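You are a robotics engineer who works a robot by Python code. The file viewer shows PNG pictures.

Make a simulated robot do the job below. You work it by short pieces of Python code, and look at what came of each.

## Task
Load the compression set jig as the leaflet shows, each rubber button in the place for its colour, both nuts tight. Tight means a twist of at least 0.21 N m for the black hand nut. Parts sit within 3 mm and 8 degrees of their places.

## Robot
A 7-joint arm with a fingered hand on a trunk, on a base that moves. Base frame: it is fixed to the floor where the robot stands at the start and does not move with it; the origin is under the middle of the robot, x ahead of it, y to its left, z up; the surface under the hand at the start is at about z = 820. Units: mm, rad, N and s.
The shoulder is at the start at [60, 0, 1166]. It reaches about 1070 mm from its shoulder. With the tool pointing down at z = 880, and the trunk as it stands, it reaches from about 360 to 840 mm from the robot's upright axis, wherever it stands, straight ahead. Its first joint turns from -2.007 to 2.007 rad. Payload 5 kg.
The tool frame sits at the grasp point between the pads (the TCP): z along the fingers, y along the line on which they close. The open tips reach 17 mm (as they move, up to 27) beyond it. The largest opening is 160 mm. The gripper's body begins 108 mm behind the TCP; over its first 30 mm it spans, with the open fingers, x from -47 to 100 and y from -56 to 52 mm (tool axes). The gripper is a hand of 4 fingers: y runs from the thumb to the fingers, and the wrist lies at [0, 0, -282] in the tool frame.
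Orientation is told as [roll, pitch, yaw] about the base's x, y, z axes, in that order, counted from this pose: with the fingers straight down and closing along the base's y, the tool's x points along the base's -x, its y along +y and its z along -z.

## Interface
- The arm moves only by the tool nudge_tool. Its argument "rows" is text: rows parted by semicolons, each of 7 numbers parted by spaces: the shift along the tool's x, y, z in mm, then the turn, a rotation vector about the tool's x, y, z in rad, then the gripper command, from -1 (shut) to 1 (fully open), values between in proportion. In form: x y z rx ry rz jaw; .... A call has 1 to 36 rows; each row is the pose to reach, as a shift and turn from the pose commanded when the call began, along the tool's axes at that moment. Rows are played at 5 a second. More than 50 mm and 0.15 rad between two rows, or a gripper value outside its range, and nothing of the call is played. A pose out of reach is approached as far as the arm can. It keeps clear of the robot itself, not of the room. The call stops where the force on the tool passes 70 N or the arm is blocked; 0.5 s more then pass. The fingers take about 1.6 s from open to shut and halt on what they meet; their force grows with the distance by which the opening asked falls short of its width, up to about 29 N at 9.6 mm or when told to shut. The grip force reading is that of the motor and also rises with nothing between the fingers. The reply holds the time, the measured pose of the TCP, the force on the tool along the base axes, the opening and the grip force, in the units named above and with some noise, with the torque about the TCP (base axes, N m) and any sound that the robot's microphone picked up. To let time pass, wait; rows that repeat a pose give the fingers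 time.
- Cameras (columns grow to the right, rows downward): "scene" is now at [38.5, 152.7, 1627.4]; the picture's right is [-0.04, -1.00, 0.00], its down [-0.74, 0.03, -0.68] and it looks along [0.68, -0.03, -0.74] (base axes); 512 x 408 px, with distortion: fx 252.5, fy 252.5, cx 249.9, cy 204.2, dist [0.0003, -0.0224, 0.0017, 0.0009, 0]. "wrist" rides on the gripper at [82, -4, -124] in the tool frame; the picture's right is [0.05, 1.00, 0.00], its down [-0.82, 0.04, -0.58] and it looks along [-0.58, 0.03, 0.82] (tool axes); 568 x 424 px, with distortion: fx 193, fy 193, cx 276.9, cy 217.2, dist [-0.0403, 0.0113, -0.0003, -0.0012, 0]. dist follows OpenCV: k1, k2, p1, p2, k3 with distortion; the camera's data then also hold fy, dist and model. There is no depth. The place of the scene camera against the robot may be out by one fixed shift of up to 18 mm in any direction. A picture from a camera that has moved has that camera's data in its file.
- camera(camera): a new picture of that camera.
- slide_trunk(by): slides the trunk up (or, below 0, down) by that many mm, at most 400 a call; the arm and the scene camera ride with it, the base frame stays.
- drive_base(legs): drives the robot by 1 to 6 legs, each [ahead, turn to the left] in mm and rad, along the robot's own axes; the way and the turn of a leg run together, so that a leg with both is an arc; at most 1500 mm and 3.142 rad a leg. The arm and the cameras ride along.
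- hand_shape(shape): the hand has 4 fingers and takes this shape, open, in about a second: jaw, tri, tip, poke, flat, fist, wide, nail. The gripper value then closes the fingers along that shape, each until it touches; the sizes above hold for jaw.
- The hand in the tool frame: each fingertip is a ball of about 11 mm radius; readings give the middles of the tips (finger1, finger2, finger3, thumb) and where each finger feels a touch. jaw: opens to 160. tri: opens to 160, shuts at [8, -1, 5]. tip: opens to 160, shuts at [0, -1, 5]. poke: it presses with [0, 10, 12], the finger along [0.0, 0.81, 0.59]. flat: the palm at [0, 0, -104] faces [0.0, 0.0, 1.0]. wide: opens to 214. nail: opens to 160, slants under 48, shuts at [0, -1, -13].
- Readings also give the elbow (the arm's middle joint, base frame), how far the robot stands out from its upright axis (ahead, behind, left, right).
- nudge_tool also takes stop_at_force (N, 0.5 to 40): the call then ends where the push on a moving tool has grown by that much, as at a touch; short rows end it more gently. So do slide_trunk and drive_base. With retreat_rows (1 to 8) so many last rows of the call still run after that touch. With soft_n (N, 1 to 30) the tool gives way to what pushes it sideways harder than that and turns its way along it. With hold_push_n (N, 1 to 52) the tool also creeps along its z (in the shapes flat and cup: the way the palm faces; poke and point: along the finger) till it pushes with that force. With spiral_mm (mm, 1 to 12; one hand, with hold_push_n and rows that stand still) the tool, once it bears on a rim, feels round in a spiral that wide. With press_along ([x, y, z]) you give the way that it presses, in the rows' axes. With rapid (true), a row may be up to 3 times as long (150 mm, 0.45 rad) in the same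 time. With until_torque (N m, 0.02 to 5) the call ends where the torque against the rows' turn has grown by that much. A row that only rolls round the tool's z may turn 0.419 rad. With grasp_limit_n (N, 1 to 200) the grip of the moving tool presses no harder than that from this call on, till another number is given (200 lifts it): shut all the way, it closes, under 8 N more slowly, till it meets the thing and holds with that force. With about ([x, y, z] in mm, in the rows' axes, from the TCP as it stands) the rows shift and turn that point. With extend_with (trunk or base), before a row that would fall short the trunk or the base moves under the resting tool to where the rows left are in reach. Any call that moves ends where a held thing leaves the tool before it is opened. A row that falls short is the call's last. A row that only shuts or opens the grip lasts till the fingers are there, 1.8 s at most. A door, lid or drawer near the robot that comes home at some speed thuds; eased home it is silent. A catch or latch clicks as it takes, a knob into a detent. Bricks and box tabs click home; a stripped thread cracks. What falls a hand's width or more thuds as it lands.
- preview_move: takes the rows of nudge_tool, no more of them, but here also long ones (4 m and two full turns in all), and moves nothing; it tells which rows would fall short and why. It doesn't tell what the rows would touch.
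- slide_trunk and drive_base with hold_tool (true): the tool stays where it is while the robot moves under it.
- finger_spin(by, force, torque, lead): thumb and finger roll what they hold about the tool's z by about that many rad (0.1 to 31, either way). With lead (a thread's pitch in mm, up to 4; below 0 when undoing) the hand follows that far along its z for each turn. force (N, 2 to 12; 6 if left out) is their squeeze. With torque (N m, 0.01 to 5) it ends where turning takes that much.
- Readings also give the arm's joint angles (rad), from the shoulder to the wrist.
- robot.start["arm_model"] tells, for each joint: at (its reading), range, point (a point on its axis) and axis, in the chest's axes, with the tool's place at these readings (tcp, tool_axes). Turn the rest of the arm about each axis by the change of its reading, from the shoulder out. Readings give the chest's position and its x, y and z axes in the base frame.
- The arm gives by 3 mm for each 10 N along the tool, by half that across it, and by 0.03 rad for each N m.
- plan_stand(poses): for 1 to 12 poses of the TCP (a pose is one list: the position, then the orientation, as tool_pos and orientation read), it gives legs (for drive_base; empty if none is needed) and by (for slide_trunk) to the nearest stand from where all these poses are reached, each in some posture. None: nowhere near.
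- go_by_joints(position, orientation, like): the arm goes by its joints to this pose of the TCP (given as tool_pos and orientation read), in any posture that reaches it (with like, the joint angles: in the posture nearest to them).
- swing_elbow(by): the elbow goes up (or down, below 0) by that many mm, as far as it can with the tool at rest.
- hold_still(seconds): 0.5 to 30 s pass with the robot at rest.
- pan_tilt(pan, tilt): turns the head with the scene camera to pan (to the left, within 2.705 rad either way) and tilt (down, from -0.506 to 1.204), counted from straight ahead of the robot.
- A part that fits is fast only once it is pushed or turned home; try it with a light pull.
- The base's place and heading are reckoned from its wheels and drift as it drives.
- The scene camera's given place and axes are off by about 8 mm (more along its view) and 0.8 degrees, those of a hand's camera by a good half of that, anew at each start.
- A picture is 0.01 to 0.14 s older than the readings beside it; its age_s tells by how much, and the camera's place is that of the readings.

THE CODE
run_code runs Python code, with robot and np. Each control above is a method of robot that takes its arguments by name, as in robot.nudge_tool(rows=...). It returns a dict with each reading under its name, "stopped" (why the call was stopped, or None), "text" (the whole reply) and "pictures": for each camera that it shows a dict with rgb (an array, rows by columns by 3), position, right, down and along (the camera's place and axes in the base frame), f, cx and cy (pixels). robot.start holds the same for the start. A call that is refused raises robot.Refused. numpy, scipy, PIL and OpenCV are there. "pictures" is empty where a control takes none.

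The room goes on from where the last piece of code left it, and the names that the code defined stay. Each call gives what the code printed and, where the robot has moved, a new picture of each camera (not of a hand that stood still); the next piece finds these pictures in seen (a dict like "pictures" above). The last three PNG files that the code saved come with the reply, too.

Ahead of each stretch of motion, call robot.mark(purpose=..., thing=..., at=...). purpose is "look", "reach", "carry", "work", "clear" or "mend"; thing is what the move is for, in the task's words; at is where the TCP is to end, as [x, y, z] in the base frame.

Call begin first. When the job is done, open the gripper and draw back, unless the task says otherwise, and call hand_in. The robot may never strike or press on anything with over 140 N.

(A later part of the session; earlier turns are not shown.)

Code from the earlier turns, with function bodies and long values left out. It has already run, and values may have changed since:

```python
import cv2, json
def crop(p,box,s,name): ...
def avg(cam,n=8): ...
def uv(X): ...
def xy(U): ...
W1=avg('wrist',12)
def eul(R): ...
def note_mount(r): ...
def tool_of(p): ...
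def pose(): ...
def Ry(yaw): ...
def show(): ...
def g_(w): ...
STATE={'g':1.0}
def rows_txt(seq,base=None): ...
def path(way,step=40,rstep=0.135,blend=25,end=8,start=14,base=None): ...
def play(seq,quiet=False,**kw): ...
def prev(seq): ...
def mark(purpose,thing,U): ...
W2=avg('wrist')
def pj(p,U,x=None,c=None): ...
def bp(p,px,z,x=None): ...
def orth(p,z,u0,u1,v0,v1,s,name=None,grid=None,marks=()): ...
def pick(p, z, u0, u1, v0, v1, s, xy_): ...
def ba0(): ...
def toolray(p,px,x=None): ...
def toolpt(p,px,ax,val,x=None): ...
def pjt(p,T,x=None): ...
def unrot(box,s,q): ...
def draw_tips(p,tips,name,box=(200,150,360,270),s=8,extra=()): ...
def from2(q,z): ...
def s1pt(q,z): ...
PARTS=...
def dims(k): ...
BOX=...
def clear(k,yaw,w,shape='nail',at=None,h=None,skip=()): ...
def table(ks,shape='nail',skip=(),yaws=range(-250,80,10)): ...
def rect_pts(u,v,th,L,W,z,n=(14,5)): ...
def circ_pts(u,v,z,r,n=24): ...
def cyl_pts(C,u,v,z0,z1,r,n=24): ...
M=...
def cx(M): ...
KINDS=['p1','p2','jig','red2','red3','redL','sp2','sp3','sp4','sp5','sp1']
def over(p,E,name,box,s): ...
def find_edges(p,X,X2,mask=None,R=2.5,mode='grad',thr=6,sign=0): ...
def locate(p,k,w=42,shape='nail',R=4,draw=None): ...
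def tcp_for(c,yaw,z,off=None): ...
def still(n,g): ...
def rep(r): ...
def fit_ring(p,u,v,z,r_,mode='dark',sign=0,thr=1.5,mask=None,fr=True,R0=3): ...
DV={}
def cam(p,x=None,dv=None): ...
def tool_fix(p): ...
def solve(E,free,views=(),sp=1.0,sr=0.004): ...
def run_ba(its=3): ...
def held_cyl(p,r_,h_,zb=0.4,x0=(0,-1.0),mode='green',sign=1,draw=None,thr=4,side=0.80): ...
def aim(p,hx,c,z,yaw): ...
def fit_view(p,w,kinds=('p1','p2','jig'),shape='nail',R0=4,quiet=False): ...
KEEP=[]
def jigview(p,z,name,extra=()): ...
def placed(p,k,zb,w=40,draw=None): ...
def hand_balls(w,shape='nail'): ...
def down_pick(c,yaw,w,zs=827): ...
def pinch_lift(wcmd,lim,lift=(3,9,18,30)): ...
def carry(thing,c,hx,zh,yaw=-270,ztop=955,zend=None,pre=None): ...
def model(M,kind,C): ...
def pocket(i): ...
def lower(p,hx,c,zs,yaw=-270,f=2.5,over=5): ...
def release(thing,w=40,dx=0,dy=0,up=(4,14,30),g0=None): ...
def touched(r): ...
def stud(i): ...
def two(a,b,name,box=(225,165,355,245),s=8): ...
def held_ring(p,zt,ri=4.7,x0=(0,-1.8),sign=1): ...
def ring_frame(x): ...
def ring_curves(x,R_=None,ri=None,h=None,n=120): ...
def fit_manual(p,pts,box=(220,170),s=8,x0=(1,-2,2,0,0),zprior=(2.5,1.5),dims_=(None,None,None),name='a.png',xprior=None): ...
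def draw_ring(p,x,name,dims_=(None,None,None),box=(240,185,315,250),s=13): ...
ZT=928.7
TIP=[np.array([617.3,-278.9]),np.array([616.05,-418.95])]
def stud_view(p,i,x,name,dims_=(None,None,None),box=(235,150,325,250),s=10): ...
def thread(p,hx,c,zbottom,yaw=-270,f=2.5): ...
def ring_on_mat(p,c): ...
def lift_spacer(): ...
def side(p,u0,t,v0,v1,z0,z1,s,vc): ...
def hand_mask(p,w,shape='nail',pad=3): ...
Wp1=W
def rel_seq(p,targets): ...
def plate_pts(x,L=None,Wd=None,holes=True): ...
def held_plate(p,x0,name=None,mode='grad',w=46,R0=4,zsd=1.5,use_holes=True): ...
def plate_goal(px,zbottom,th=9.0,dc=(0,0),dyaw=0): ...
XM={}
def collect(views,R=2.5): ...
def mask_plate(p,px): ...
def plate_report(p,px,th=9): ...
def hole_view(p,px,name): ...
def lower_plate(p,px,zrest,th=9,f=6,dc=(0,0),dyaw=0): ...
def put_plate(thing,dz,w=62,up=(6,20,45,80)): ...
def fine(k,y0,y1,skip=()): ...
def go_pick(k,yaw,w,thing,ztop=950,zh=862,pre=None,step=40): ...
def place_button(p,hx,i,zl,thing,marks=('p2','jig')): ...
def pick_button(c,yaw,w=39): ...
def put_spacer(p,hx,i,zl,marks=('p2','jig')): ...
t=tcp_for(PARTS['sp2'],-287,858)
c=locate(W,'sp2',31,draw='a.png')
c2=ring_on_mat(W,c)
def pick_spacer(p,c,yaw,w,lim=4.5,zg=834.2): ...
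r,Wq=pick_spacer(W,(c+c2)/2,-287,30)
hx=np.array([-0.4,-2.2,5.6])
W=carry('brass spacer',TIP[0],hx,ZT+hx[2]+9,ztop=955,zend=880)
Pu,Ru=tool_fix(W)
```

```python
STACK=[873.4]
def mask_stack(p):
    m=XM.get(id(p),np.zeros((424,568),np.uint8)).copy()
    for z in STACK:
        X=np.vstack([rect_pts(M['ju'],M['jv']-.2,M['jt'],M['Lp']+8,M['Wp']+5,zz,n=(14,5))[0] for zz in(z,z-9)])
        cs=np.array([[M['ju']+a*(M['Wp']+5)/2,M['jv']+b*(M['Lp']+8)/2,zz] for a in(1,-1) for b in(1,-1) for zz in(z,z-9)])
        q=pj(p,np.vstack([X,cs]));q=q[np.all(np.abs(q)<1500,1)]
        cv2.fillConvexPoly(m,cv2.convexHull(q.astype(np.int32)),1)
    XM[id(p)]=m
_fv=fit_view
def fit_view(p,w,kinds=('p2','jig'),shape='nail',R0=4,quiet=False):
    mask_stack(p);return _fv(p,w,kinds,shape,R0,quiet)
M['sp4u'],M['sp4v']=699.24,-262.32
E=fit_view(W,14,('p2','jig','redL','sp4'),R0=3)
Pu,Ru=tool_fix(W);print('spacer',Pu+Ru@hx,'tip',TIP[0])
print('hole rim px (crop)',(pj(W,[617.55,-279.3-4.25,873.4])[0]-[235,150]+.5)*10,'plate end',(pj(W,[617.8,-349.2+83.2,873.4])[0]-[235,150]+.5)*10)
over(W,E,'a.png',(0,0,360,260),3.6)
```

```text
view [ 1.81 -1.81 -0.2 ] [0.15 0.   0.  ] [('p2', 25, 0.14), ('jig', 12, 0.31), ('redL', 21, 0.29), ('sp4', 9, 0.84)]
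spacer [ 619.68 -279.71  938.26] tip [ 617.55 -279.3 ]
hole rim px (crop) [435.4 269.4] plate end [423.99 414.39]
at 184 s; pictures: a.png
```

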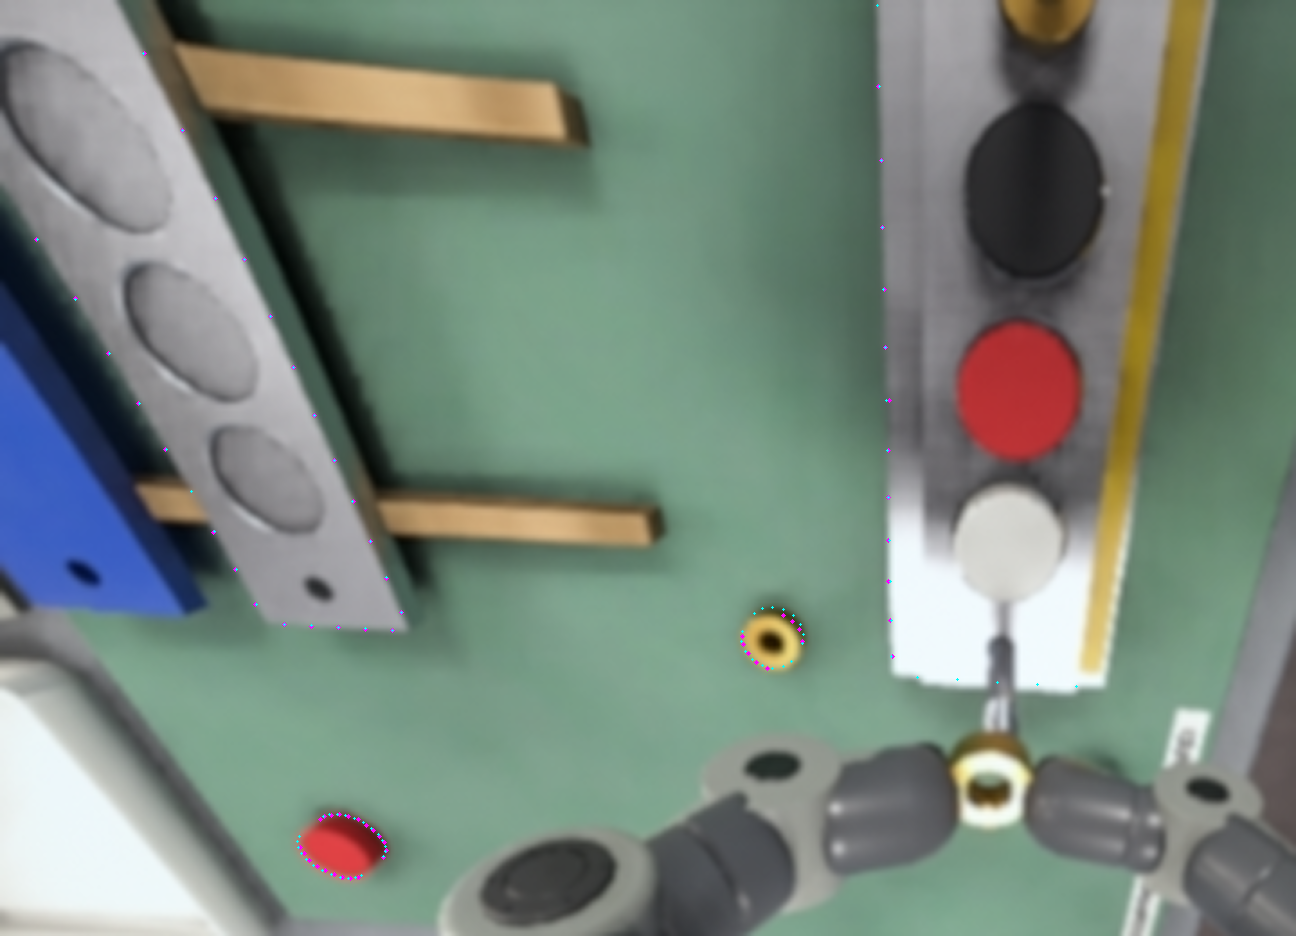

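```python
hx=np.array([-0.4,-2.1,5.6])
W=put_spacer(W,hx,0,873.4,('p2','jig','redL'))
```

```text
shift [ -2.03   0.42 -64.86]
rows 18 t 187.3 stopped stopped in row 17: the force on the tool changed by as much as was asked; the commanded pose now lies on the row's line, as far along as the tool got F [0.0, -0.8, 0.3] T [0.03, 0.02, 0.0] open 10.8 ff 3.2
  tips [[30.3, 110.2, -3.3], [-0.9, 15.0, -11.9], [-30.2, 110.6, -4.0], [-0.1, -19.9, -13.9]] q [-1.223, 0.775, -1.138, 2.36, 0.902, 0.904, 2.121]
  > touch: [-, [-0.4, 8.3, -2.8], -, [-1.1, -12.0, -2.0]]
  > joints allow a turn about the tool's z of: [1.571, -6.283]
  > stopped in row 17: the force on the tool changed by as much as was asked; the commanded pose now lies on the row's line, as far along as the tool got
TCP uvz [ 614.74 -279.35  881.44] rpy deg [-0.11 -0.12 90.08]
view [ 1.27 -0.03 -0.03] [ 0.26 -0.13  0.15] [('p2', 12, 0.12), ('jig', 10, 0.13), ('redL', 20, 0.18)]
spacer [ 618.13 -278.94  875.82] tip [ 617.55 -279.3 ]
t 189.8 stopped None F [0.0, -0.3, -0.2] T [-0.01, 0.01, -0.01] open 30.5 ff 0.1
  tips [[30.0, 117.9, -8.4], [-0.2, 26.8, -11.9], [-30.4, 124.8, -14.9], [-0.2, -28.3, -13.2]]
TCP uvz [ 613.51 -278.74  945.04] rpy deg [-0.13 -0.33 90.08]
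at 190 s; pictures: scene, wrist, a.png
```

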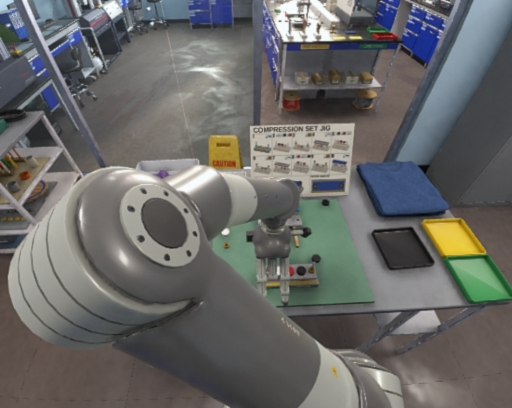

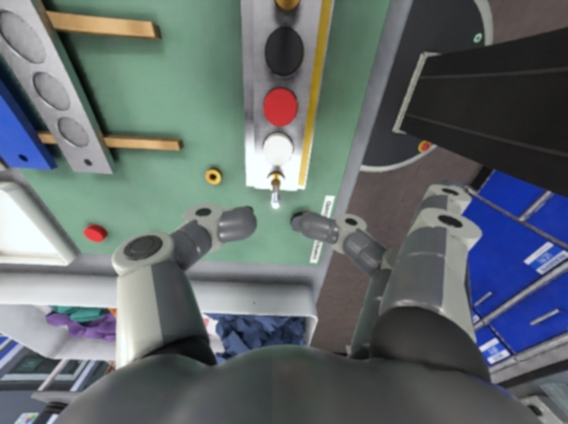

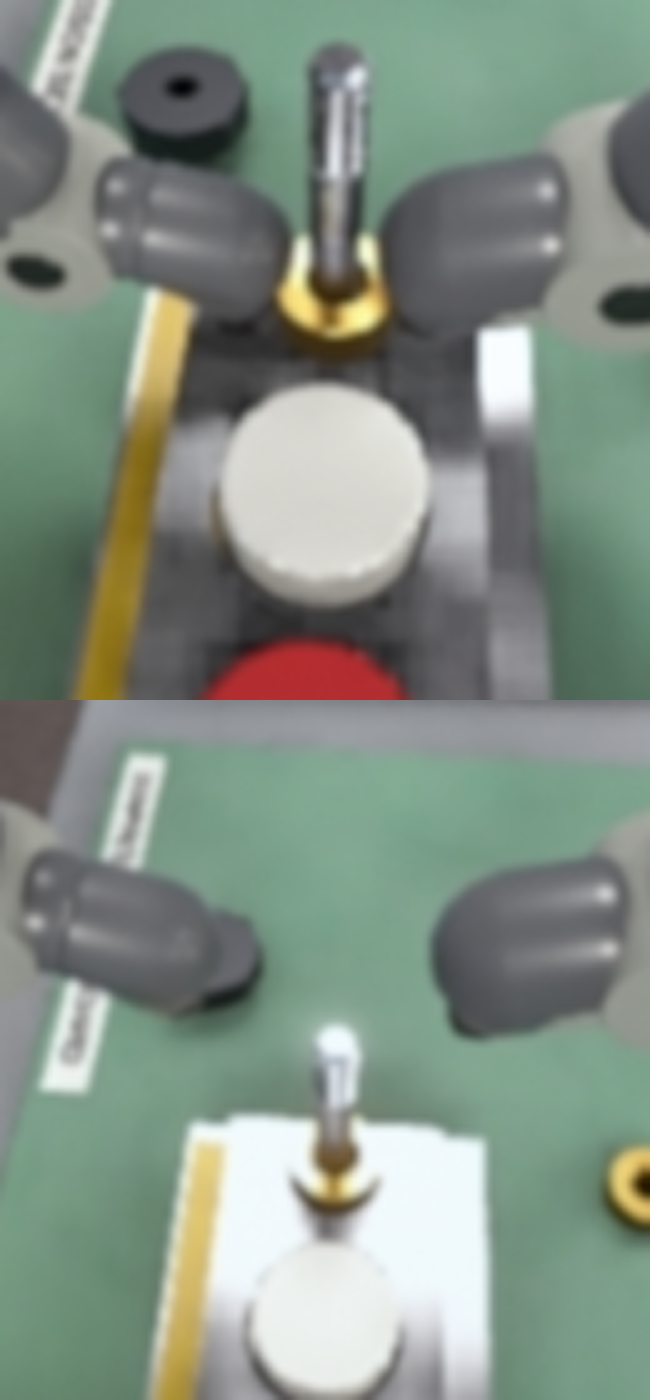

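```python
M.update(pbu=915.8,pbv=-350.5,pbt=0.008,Lb=166.5,Wb=48.4,zb=852.7,b1u=842.,b1v=-301.,b1t=0.008,b2u=841.,b2v=-400.,b2t=0.008,Lbat=220.,Wbat=10.,zbat=843.7)
_model2=model
def model(M,kind,C):
    if kind=='pb': 
        X,N,T=rect_pts(M['pbu'],M['pbv'],M['pbt'],M['Lb'],M['Wb'],M['zb']); near=(N[:,:2]*(C[:2]-X[:,:2])).sum(1)>0; X[near,2]=M['zbat']; return X,N,T
    if kind in('top1','top2'):
        k='b'+kind[-1];a=np.array([np.cos(M[k+'t']),-np.sin(M[k+'t']),0]);b=np.array([np.sin(M[k+'t']),np.cos(M[k+'t']),0]);e=np.array([M[k+'u']-110,M[k+'v'],M['zbat']])
        X=[];N=[];T=[]
        for s in(1,-1):
            for t in np.arange(5,66,7.5): X.append(e+a*t+b*s*M['Wbat']/2);N.append(b*s);T.append(a)
        for t in(-2.5,0,2.5): X.append(e+b*t);N.append(-a);T.append(b)
        return np.array(X),np.array(N),np.array(T)
    return _model2(M,kind,C)
def collect(views,R=2.5):
    E=[]
    for p,w,sh,kinds in views:
        mk=hand_mask(p,w,sh);C,_=cam(p)
        if id(p) in XM: mk=mk|XM[id(p)]
        for k in kinds or KINDS:
            X,N,T=model(M,k,C)
            if k in('jig','pb'): e=find_edges(p,X,(X+N,X+T),mk,R,'grad',5)
            elif k in('p1','p2') or k.startswith('top'): e=find_edges(p,X,(X+N,X+T),mk,R,'lum',8,-1)
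            elif k.startswith(('blk','nut')): e=find_edges(p,X,(X+N,X+T),mk,R,'green',2.5)
            else: e=find_edges(p,X,(X+N,X+T),mk,R,'green',4)
            if len(e)>3: E.append((p,k,np.array([a[0] for a in e]),np.array([a[1] for a in e]),np.array([a[2] for a in e])))
    return E
LV=[p for p in KEEP if id(p) in DV];LV=[p for i,p in enumerate(LV) if not any(p is q for q in LV[:i])]
i0=[i for i,p in enumerate(LV) if p is Wp1][0]
late=LV[i0+5:];print(len(LV),len(late))
for it in range(3):
    E=collect([(W1,160,'tip',['pb']),(W2,42,'nail',['pb']),(Wp1,59,'jaw',['pb'])]+[(p,40,'nail',['pb','top1','top2']) for p in late],3 if it==0 else 1.8)
    rs=solve(E,'pbu pbv pbt Lb Wb zb b1u b1v b1t b2u b2v b2t Wbat'.split())
print({k:round(float(M[k]),3) for k in 'pbu pbv pbt Lb Wb zb b1u b1v b1t b2u b2v b2t Wbat'.split()})
print([(e[1],len(x),round(float(np.sqrt((x**2).mean())*.3),2)) for e,x in zip(E,rs)][:24])
print('gap',M['pbu']-M['Wb']/2-M['p2u']-M['Wp']/2)
over(late[0],E,'a.png',(0,50,250,260),5)
```

```text
31 13
{'pbu': 915.88, 'pbv': -350.582, 'pbt': 0.008, 'Lb': 166.162, 'Wb': 49.203, 'zb': 852.049, 'b1u': 841.934, 'b1v': -300.583, 'b1t': 0.008, 'b2u': 840.978, 'b2v': -400.046, 'b2t': 0.008, 'Wbat': 9.87}
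[('pb', 25, 0.31), ('pb', 10, 0.51), ('pb', 27, 0.35), ('pb', 5, 0.23), ('top1', 21, 0.27), ('top2', 21, 0.36), ('top1', 21, 0.11), ('top2', 20, 0.42), ('pb', 9, 0.38), ('top1', 21, 0.15), ('top2', 21, 0.46), ('pb', 8, 0.63), ('top1', 13, 0.22), ('top2', 21, 0.42), ('pb', 25, 0.33), ('top1', 12, 0.53), ('top2', 21, 0.48), ('pb', 15, 0.33), ('top1', 16, 0.39), ('top2', 21, 0.38), ('pb', 16, 0.3), ('top2', 21, 0.49), ('pb', 11, 0.37), ('top2', 21, 0.26)]
gap 26.374382588455166
at 190 s; pictures: a.png
```

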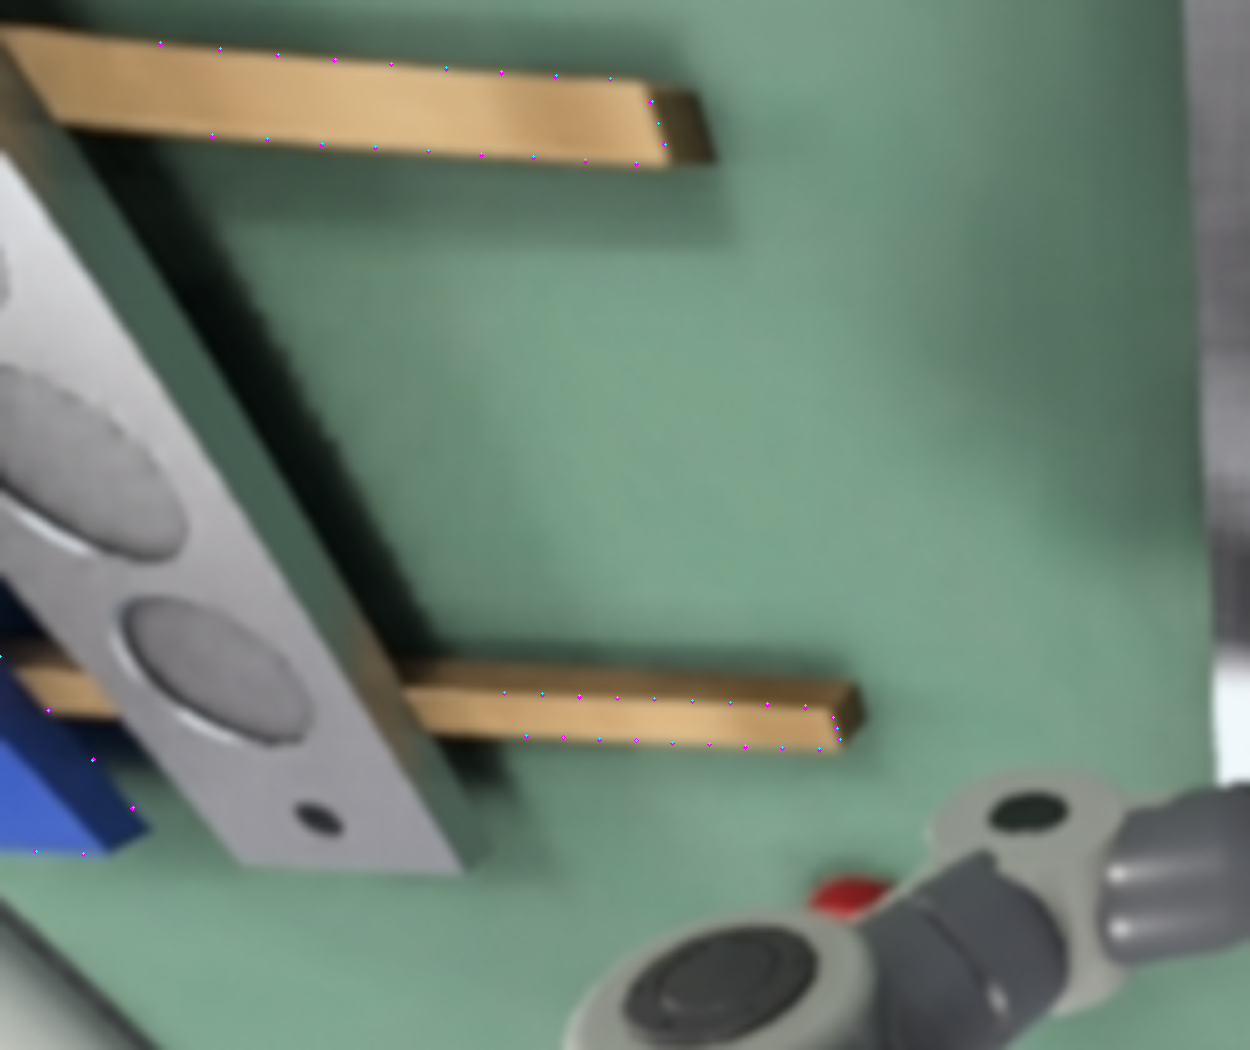

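```python
mark('reach','grey plate',(838,-350.5,852))
r=rep(robot.hand_shape(shape='jaw'));STATE['g']=1.0
P=uv(pose()[0]);Y2=-270-np.degrees(M['p2t'])
t=np.array([838.5,-350.5,880.])
seq=path([((P[0],P[1],962),Ry(-270),130),((t[0]-30,t[1],962),Ry(Y2),58),((t[0],t[1],930),Ry(Y2),54),(t,Ry(Y2),54)],blend=12,step=32)
r=play(seq)
W=avg('wrist');KEEP.append(W)
E=fit_view(W,55,('p2','pb','top2','jig'),shape='jaw');Wp2=W
Pu,Ru=tool_fix(W);print(Pu,np.degrees(eul(Ru)))
over(W,E,'a.png',(100,60,460,290),3.6)
draw_tips(W,r['fingertips'],'b.png',box=(190,150,380,260),s=7)
```

```text
t 190.7 stopped None F [-0.3, -0.6, -0.6] T [0.0, -0.05, -0.01] open 159.5 ff 0.1
  tips [[29.4, 91.7, 5.7], [0.1, 89.4, 7.1], [-30.2, 90.7, 5.2], [0.4, -87.8, 6.3]]
TCP uvz [ 613.39 -278.77  945.27] rpy deg [-0.09 -0.28 90.13]
rows 11 t 193.4 stopped None F [-0.6, 0.3, 0.0] T [0.01, 0.01, 0.0] open 53.8 ff 0.0
  tips [[30.3, 38.6, 6.9], [0.2, 37.8, 7.0], [-29.9, 36.8, 6.1], [-0.1, -39.5, 3.8]] q [-0.7, 1.056, -1.016, 1.648, 0.674, 1.232, 2.161]
  > joints allow a turn about the tool's z of: [1.396, -6.283]
TCP uvz [ 838.81 -352.92  881.18] rpy deg [ 0.16  0.29 89.09]
view [ 0.78  0.35 -0.  ] [-0.23 -0.4  -0.12] [('p2', 38, 0.36), ('pb', 21, 0.33), ('top2', 21, 0.32), ('jig', 7, 0.33)]
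[ 839.59 -352.56  881.17] [-0.24  0.51 88.96]
at 193 s; pictures: scene, wrist, a.png, b.png
```

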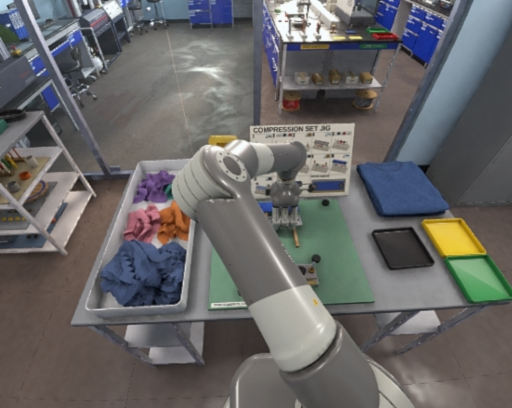

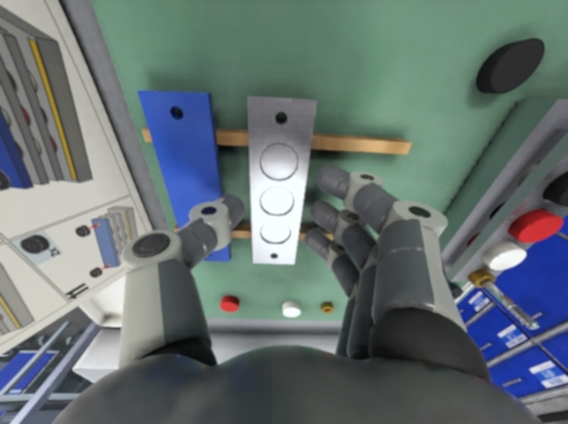

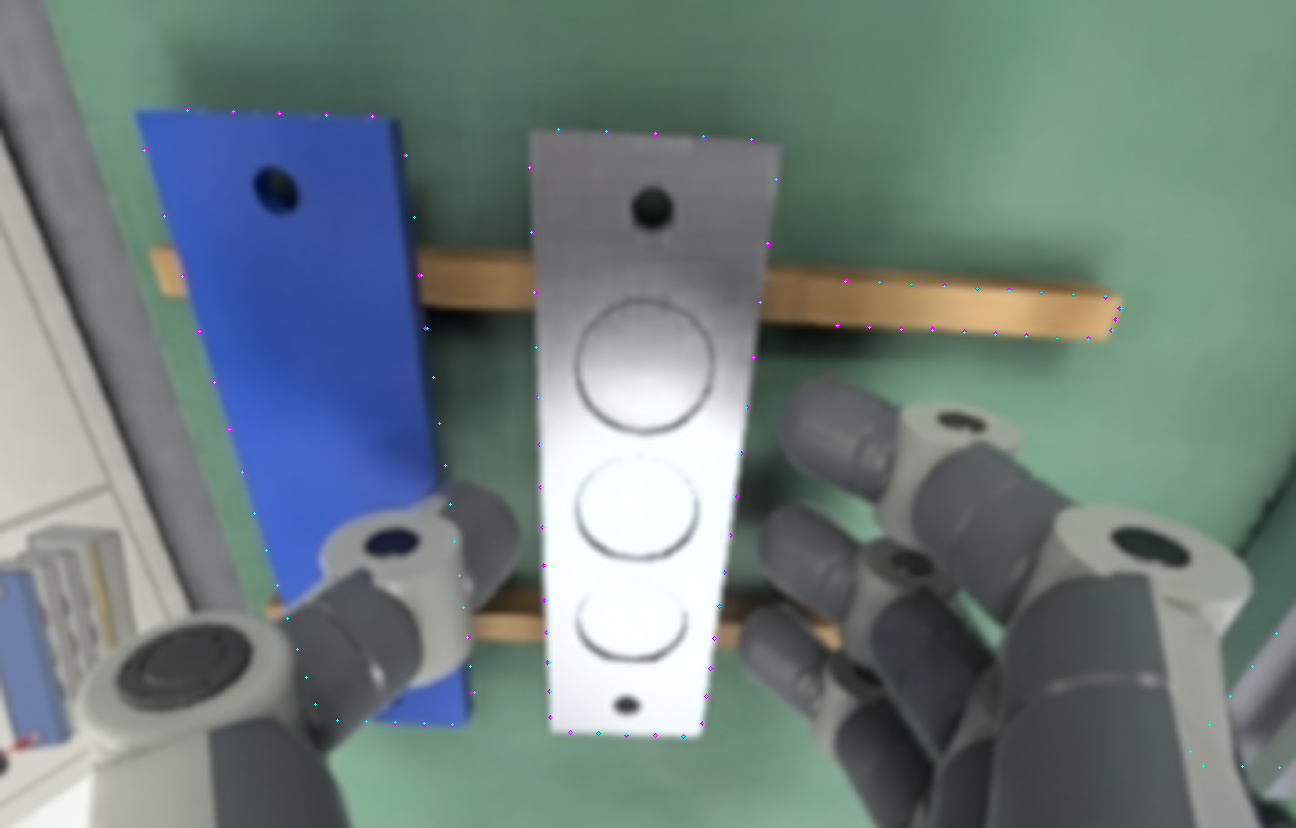

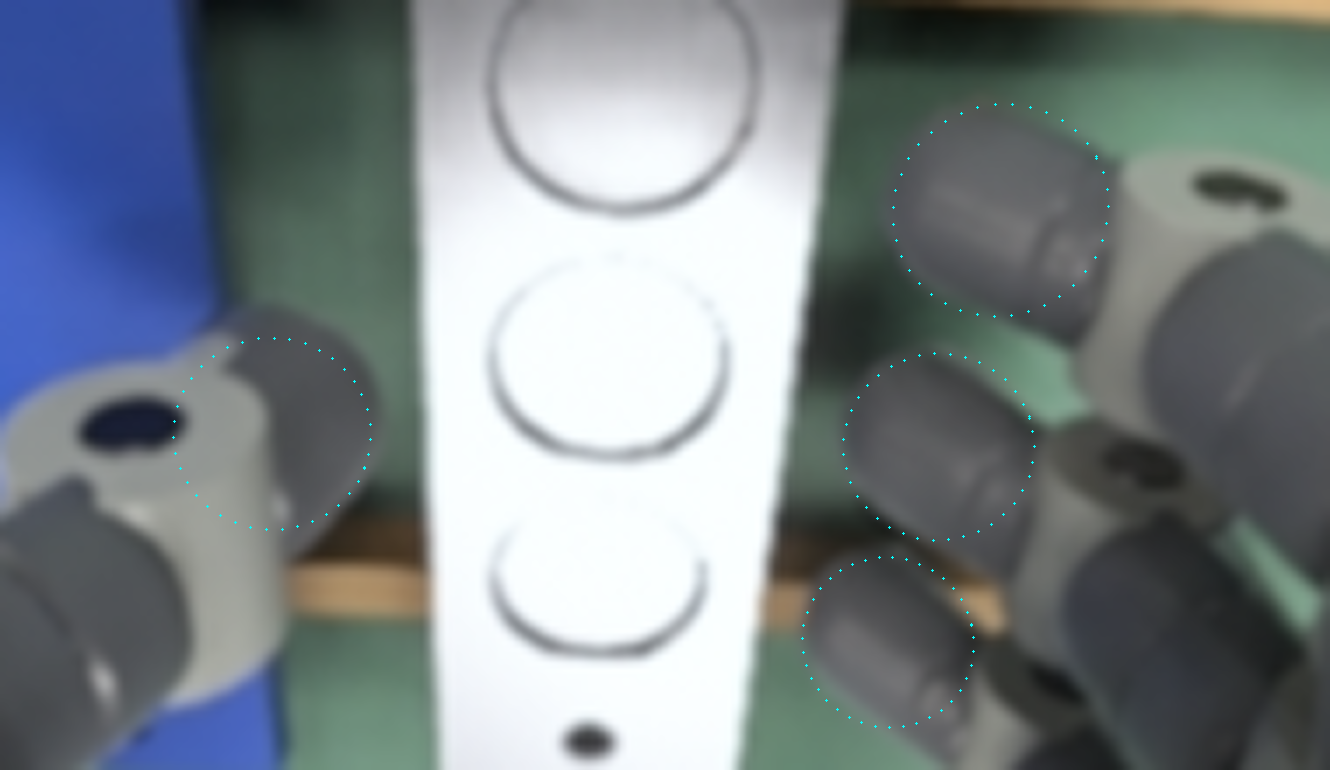

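```python
g=g_(54)
seq=rel_seq(W,[((838.3,-350.7,z),Ry(Y2),g) for z in(877,872,867,862,858,855,853,852.2)])
r=play(seq,stop_at_force=5)
if not r['stopped']:
    r=rep(robot.nudge_tool(rows=still(2,-1),grasp_limit_n=18));STATE['g']=-1
W=avg('wrist');KEEP.append(W)
px=held_plate(W,[-1,-3,-.5,0,0,0],'a.png')
```

```text
rows 8 t 195.5 stopped None F [-2.9, -0.8, 1.5] T [0.04, -0.09, 0.02] open 53.8 ff 0.0
  tips [[30.5, 37.6, 6.2], [0.2, 37.8, 7.0], [-30.2, 37.6, 5.9], [-0.7, -38.8, 3.9]] q [-0.679, 1.096, -0.977, 1.642, 0.723, 1.196, 2.145]
  > touch: [-, -, -, [-0.2, -55.8, -3.7]]
  > joints allow a turn about the tool's z of: [1.396, -6.283]
TCP uvz [ 837.41 -349.76  852.27] rpy deg [ 0.32 -0.12 89.54]
t 196.9 stopped None F [2.1, 0.7, -0.2] T [-0.04, 0.0, 0.02] open 43.3 ff 18.3
  tips [[30.0, 30.8, 5.4], [0.2, 30.9, 6.3], [-30.0, 31.0, 5.5], [0.1, -34.5, 3.9]]
  > mean force: [-0.52, -0.11, 0.87]
  > touch: [[29.9, 22.8, 5.3], [0.8, 23.9, 6.6], [-29.5, 22.9, 5.4], [0.7, -26.3, 3.6]]
TCP uvz [ 838.76 -350.3   851.38] rpy deg [ 0.54 -0.11 89.74]
plate top centre in tool [-1.29 -1.01 -1.23] rot deg [0.43 0.1  0.34] n 84 rms 0.23 sd [0.05 0.05 0.16 0.49 0.11 0.04]
at 197 s; pictures: scene, wrist, a.png
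```

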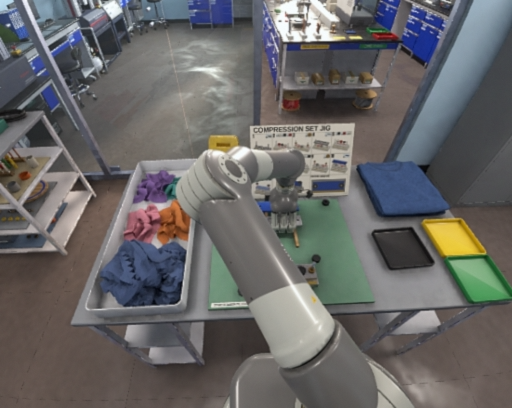

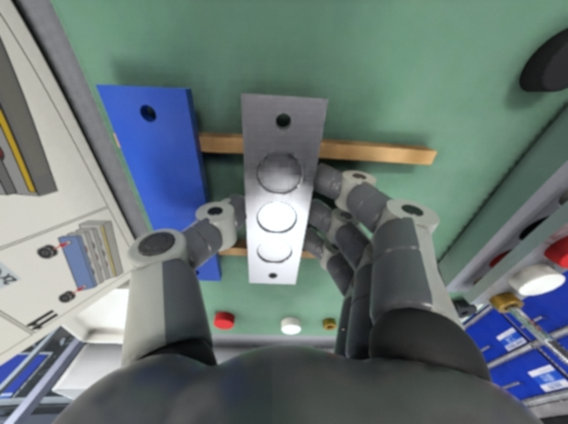

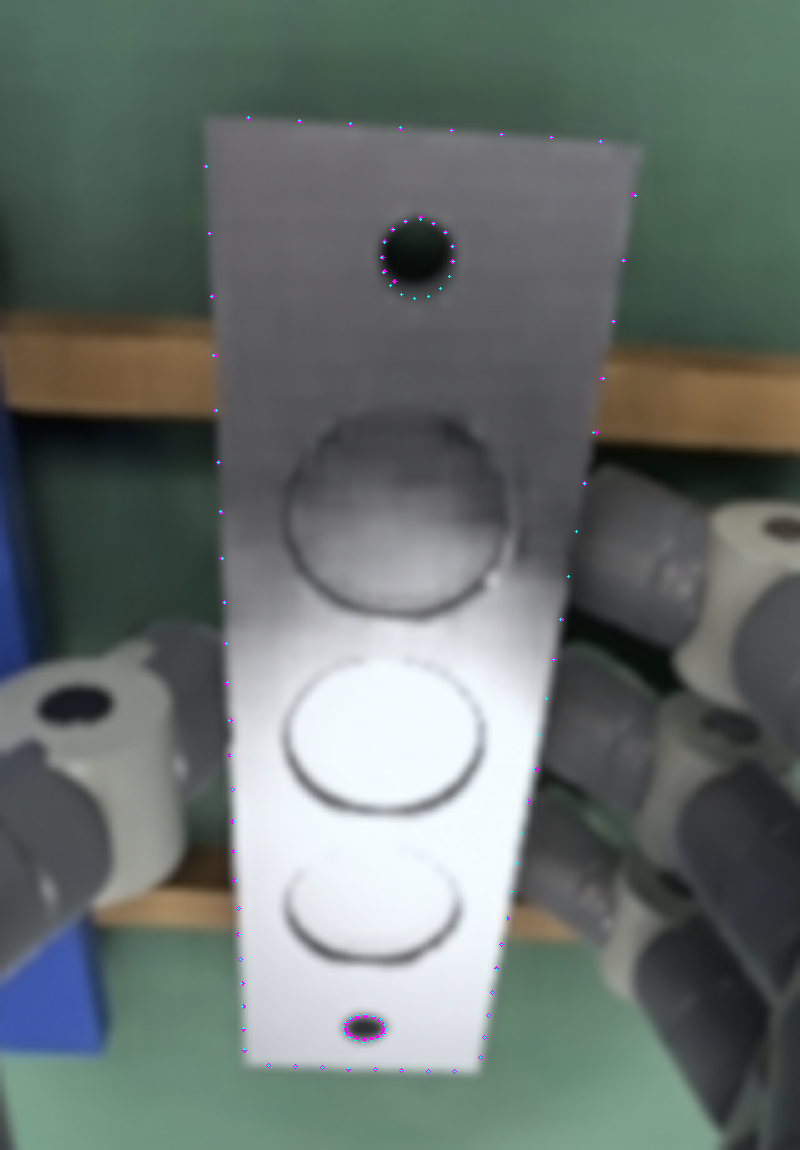

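```python
mask_plate(W,px)
fit_view(W,46,('top2','jig','redL'),shape='jaw')
old=(M['pbu'],M['pbv'],M['pbt'])
for it in range(2):
    E=collect([(W,46,'jaw',['pb'])],3);solve(E,['pbu','pbv','pbt'])
print('blue',old,(M['pbu'],M['pbv'],M['pbt']));pbnew=(M['pbu'],M['pbv'],M['pbt'])
Pu,Ru=tool_fix(W);U,R=plate_goal(px,ZT+6)
mark('carry','grey plate',(U[0],U[1],892))
way=rel_seq(W,[((Pu[0],Pu[1],880),R,-1),((Pu[0]-60,Pu[1],954),R,-1),((U[0],U[1],954),R,-1),(U,R,-1)])
seq=path([(uv(a),b,None) for a,b,_ in way],blend=12,step=32,start=4)
print([uv(s[0]).round(0).tolist() for s in seq])
r=play(seq)
W=avg('wrist');KEEP.append(W)
px=held_plate(W,px)
mask_plate(W,px);BOX.pop('p2')
E=fit_view(W,46,('top1','top2','jig','redL','blk1'),shape='jaw')
plate_report(W,px);hole_view(W,px,'a.png');over(W,E,'b.png',(0,20,340,290),4)
```

```text
view [-0.09  0.27 -0.13] [ 0.15 -0.43 -0.22] [('top2', 21, 0.14), ('jig', 5, 0.11), ('redL', 24, 0.25)]
blue (np.float64(915.8795101135292), np.float64(-350.58238408550545), np.float64(0.008249539941009635)) (np.float64(917.7069027980767), np.float64(-350.22459579898737), np.float64(0.0071642003954973145))
[[839.0, -350.0, 855.0], [839.0, -350.0, 863.0], [837.0, -350.0, 879.0], [820.0, -350.0, 904.0], [800.0, -350.0, 929.0], [779.0, -350.0, 952.0], [749.0, -350.0, 955.0], [717.0, -351.0, 955.0], [685.0, -351.0, 955.0], [653.0, -351.0, 956.0], [622.0, -351.0, 954.0], [617.0, -351.0, 944.0]]
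rows 12 t 199.8 stopped None F [-0.4, 0.5, -4.3] T [0.06, -0.02, 0.01] open 42.8 ff 18.5
  tips [[29.9, 31.9, 6.4], [-0.2, 31.4, 6.5], [-30.0, 31.0, 5.5], [0.0, -33.9, 4.6]] q [-1.175, 0.635, -1.323, 2.367, 0.641, 0.967, 2.079]
  > touch: [[29.5, 23.2, 4.6], [0.0, 22.7, 4.8], [-30.2, 23.2, 5.7], [-0.2, -24.5, 4.1]]
  > joints allow a turn about the tool's z of: [1.92, -6.283]
TCP uvz [ 615.27 -352.16  942.8 ] rpy deg [ 0.19 -0.15 90.09]
plate top centre in tool [-1.45 -0.82 -0.7 ] rot deg [0.65 0.65 0.32] n 83 rms 0.28 sd [0.06 0.05 0.18 0.5  0.12 0.04]
view [0.49 0.62 0.54] [-0.17 -0.02  0.07] [('top1', 21, 0.13), ('top2', 21, 0.16), ('jig', 6, 0.16), ('blk1', 23, 0.37)]
hole 0 [ 616.85 -280.19  934.22] off [-0.7  -0.89]
hole 1 [ 616.46 -420.18  935.85] off [ 0.26 -1.18]
at 200 s; pictures: scene, wrist, a.png, b.png
```

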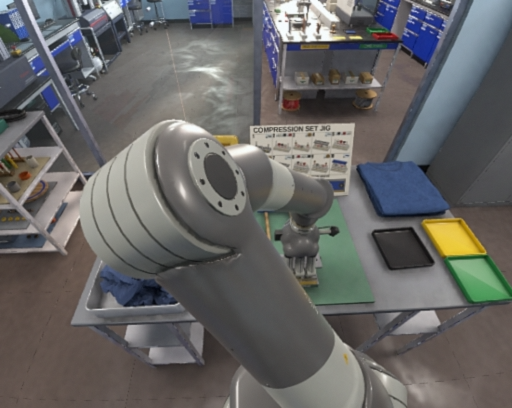

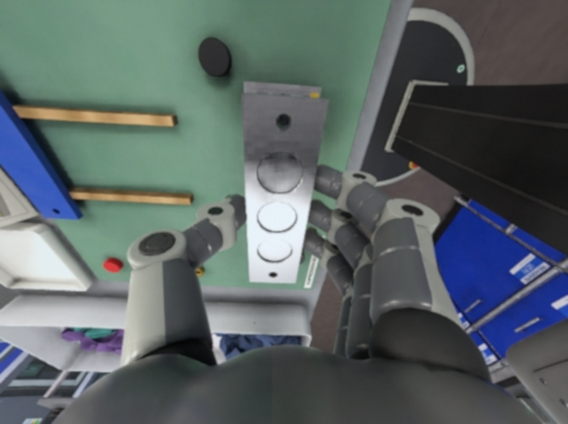

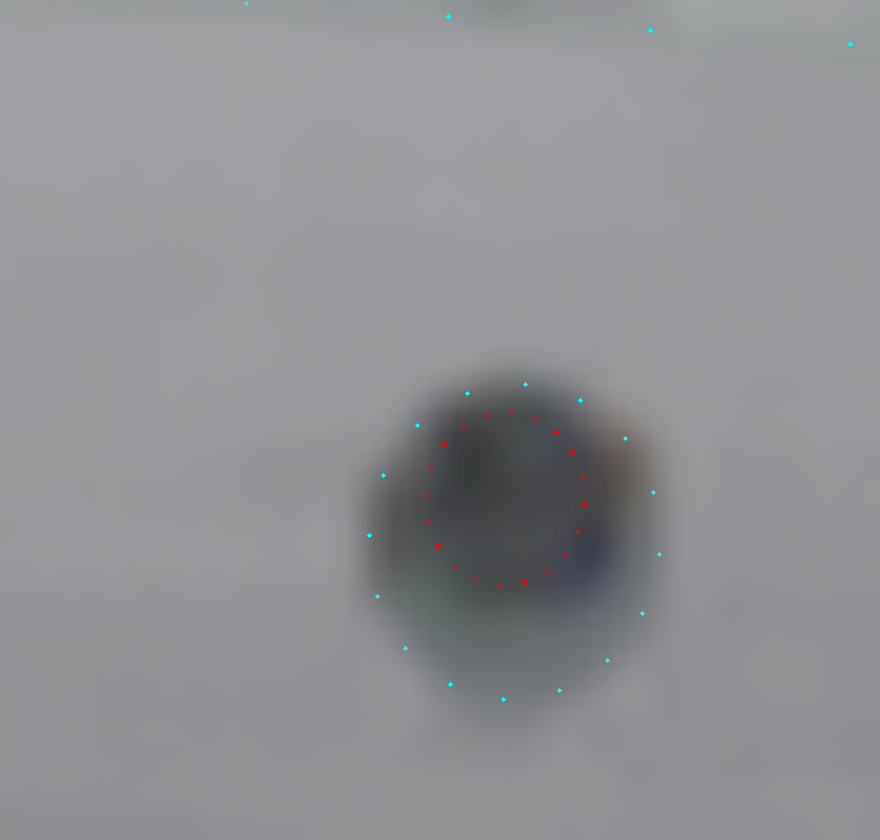

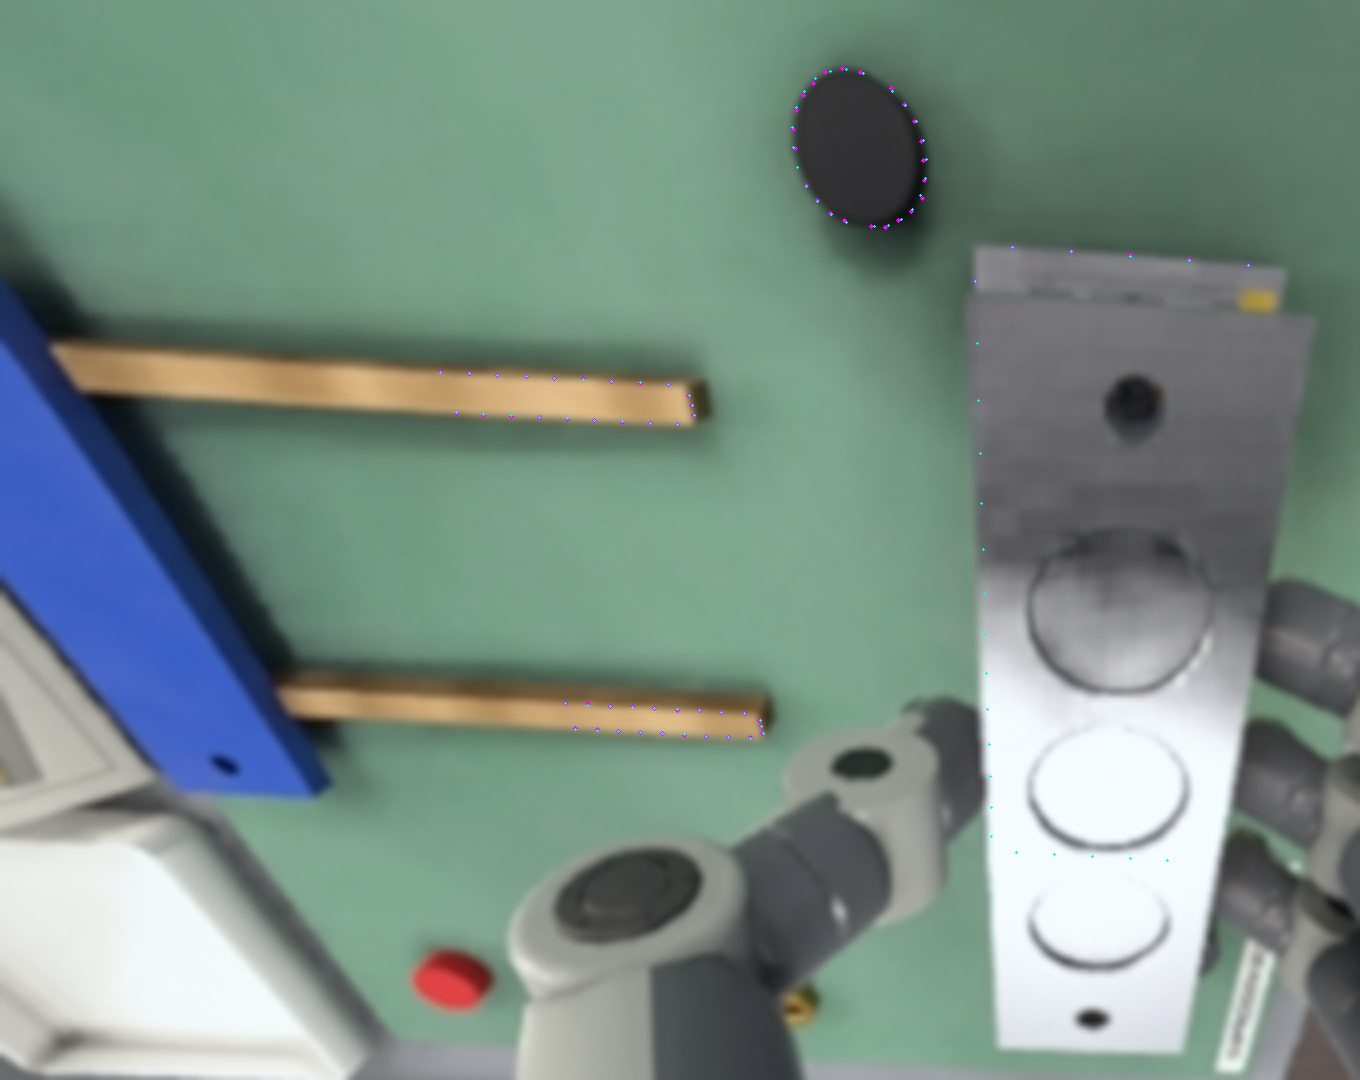

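```python
r,W=lower_plate(W,px,883.5)
px2=held_plate(W,px)
mask_plate(W,px2)
fit_view(W,46,('top1','top2','jig','redL','blk1'),shape='jaw');h=plate_report(W,px2)
crop(W,(100,40,460,340),3.4,'a.png')
```

```text
shift [ 0.29  0.95 -6.35]
rows 16 t 203.6 stopped stopped in row 16: the force on the tool changed by as much as was asked; the commanded pose now lies on the row's line, as far along as the tool got F [-0.8, -0.7, -2.6] T [-0.05, -0.03, 0.05] open 42.4 ff 17.1
  tips [[29.5, 30.9, 6.5], [-0.2, 31.4, 6.5], [-30.0, 31.0, 5.5], [0.0, -33.9, 4.6]] q [-1.033, 0.716, -1.14, 2.377, 0.846, 0.878, 1.981]
  > touch: [[29.7, 23.6, 5.0], [0.1, 23.2, 5.2], [-29.5, 22.9, 5.2], [-0.3, -25.1, 3.9]]
  > joints allow a turn about the tool's z of: [1.745, -6.283]
  > stopped in row 16: the force on the tool changed by as much as was asked; the commanded pose now lies on the row's line, as far along as the tool got
TCP uvz [ 615.14 -350.63  891.06] rpy deg [ 0.17 -0.46 89.65]
plate top centre in tool [-1.34 -0.94 -0.47] rot deg [-0.47  0.06  0.16] n 67 rms 0.22 sd [0.06 0.05 0.17 0.52 0.12 0.04]
view [ 1.17  0.81 -0.1 ] [ 0.01 -0.25  0.02] [('top1', 13, 0.12), ('top2', 21, 0.17), ('jig', 16, 0.23), ('redL', 17, 0.17), ('blk1', 5, 0.76)]
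hole 0 [ 617.8  -278.43  882.95] off [0.25 0.87]
hole 1 [ 616.59 -418.42  881.92] off [0.39 0.58]
at 204 s; pictures: scene, wrist, a.png
```

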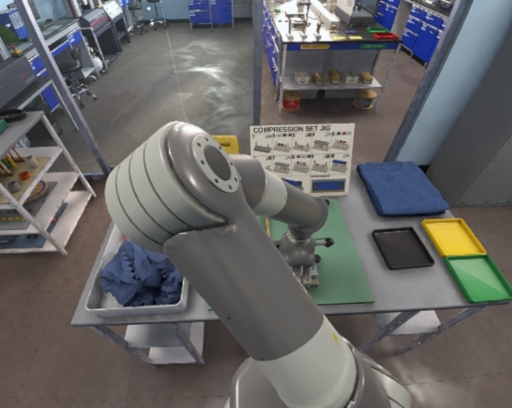

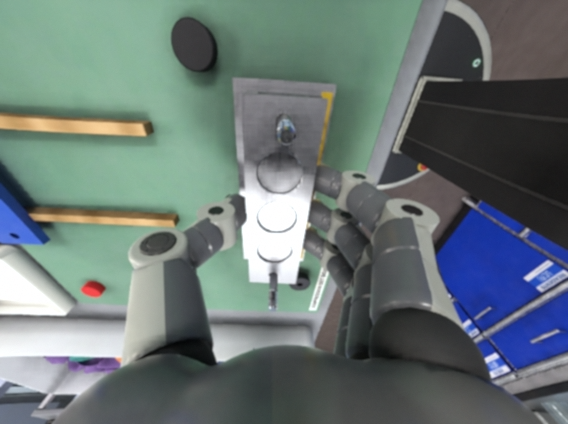

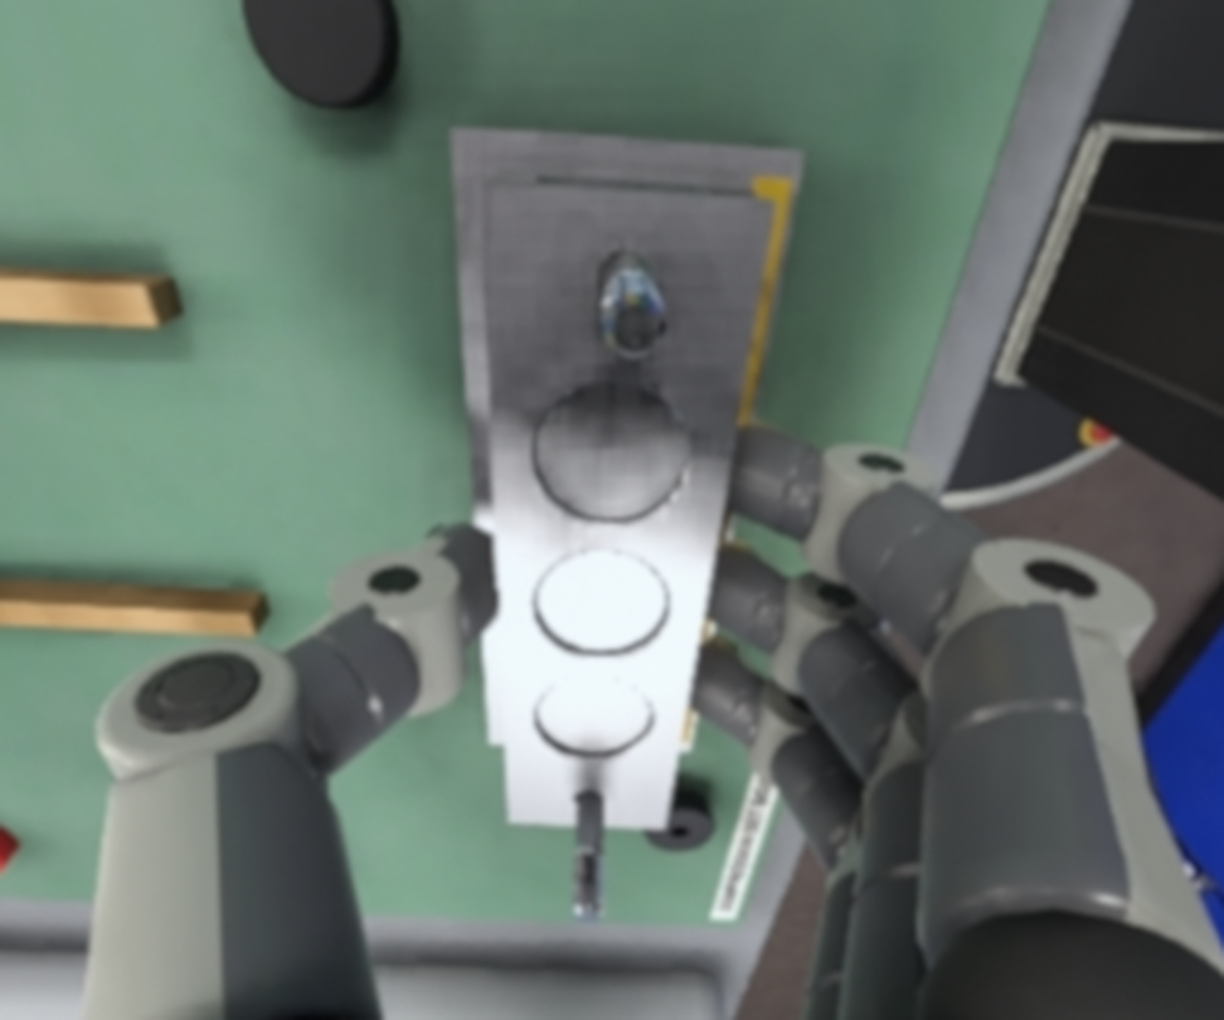

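```python
def open_rise(thing,w=62,up=(6,20,40,62)):
    P=uv(pose()[0]);mark('clear',thing,(P[0],P[1],P[2]+up[-1]));g=g_(w)
    rep(robot.nudge_tool(rows='; '.join('0 0 %.1f 0 0 0 %.3f'%(-z,g) for z in(0,)+tuple(up))));STATE['g']=g
    q=avg('wrist');KEEP.append(q);return q
W=open_rise('grey plate')
STACK=[873.,891.3]
LM=('top1','top2','jig','redL','blk1','pb')
fit_view(W,62,LM,shape='jaw')
for z in(890,892):
    print(z,[fit_ring(W,*pocket(i),z-.5,15.2) for i in range(3)])
jigview(W,891.3,'a.png')
BOX['pb']=(893,942.5,-433.5,-267,21.5);BOX['stack']=(593,641,-433,-266,72)
table(['blk1','whiteL','redL','sp3','sp4'],yaws=range(-340,-60,10))
```

```text
t 205.9 stopped None F [-0.1, -0.4, -0.6] T [0.03, 0.03, 0.0] open 61.1 ff 0.0
  tips [[29.6, 40.6, 5.7], [0.9, 41.3, 6.8], [-29.9, 41.5, 5.8], [0.3, -42.5, 4.2]]
TCP uvz [ 616.15 -351.83  953.13] rpy deg [ 0.09 -0.59 89.61]
view [0.95 0.28 0.59] [0.07 0.21 0.22] [('top1', 21, 0.12), ('top2', 21, 0.16), ('jig', 19, 0.28), ('blk1', 23, 0.39), ('pb', 25, 0.25)]
890 [(array([ 617.86, -311.25,   15.45]), 23, 0.17), (array([ 617.62, -348.05,   15.4 ]), 32, 0.16), (array([ 617.2 , -385.4 ,   15.52]), 36, 0.14)]
892 [(array([ 617.9 , -312.63,   15.29]), 23, 0.17), (array([ 617.65, -349.02,   15.23]), 32, 0.15), (array([ 617.25, -385.99,   15.35]), 36, 0.14)]
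      -340 -330 -320 -310 -300 -290 -280 -270 -260 -250 -240 -230 -220 -210 -200 -190 -180 -170 -160 -150 -140 -130 -120 -110 -100  -90  -80  -70
blk1   -17  -17  -19  -19  -19  -19  -17  -17  -10    3   11    5    5   10   18   21   12    2   -7  -16  -19  -19  -19  -19   -9    2  -11  -10
whiteL -15  -15  -14   -9    6    2   -4   -5   -5   -3    3   11   18   16   17   13   12   13   14   22   19    5  -12  -12   -4   -7  -12   -7
redL   -14  -12   -9    2  -12  -12   -4   -7  -12   -7    2    7   14    2  -12  -12  -12  -12  -12  -12  -12  -12  -12  -12  -12  -12  -12  -12
sp3    -14  -14  -12   -5    4   -3   -7   -9   -9   -7   -2    5   -8   -4    0   -8    1   14   15   19   19   12    4   -3   -7   -8   -7   -7
sp4      2   -5   -7  -12   -3  -14  -17  -17  -19  -19  -19  -17  -17  -17  -16  -14   -2    5    2   -4   -7  -12  -11   -1  -10  -15  -19  -19
at 206 s; pictures: scene, wrist, a.png
```

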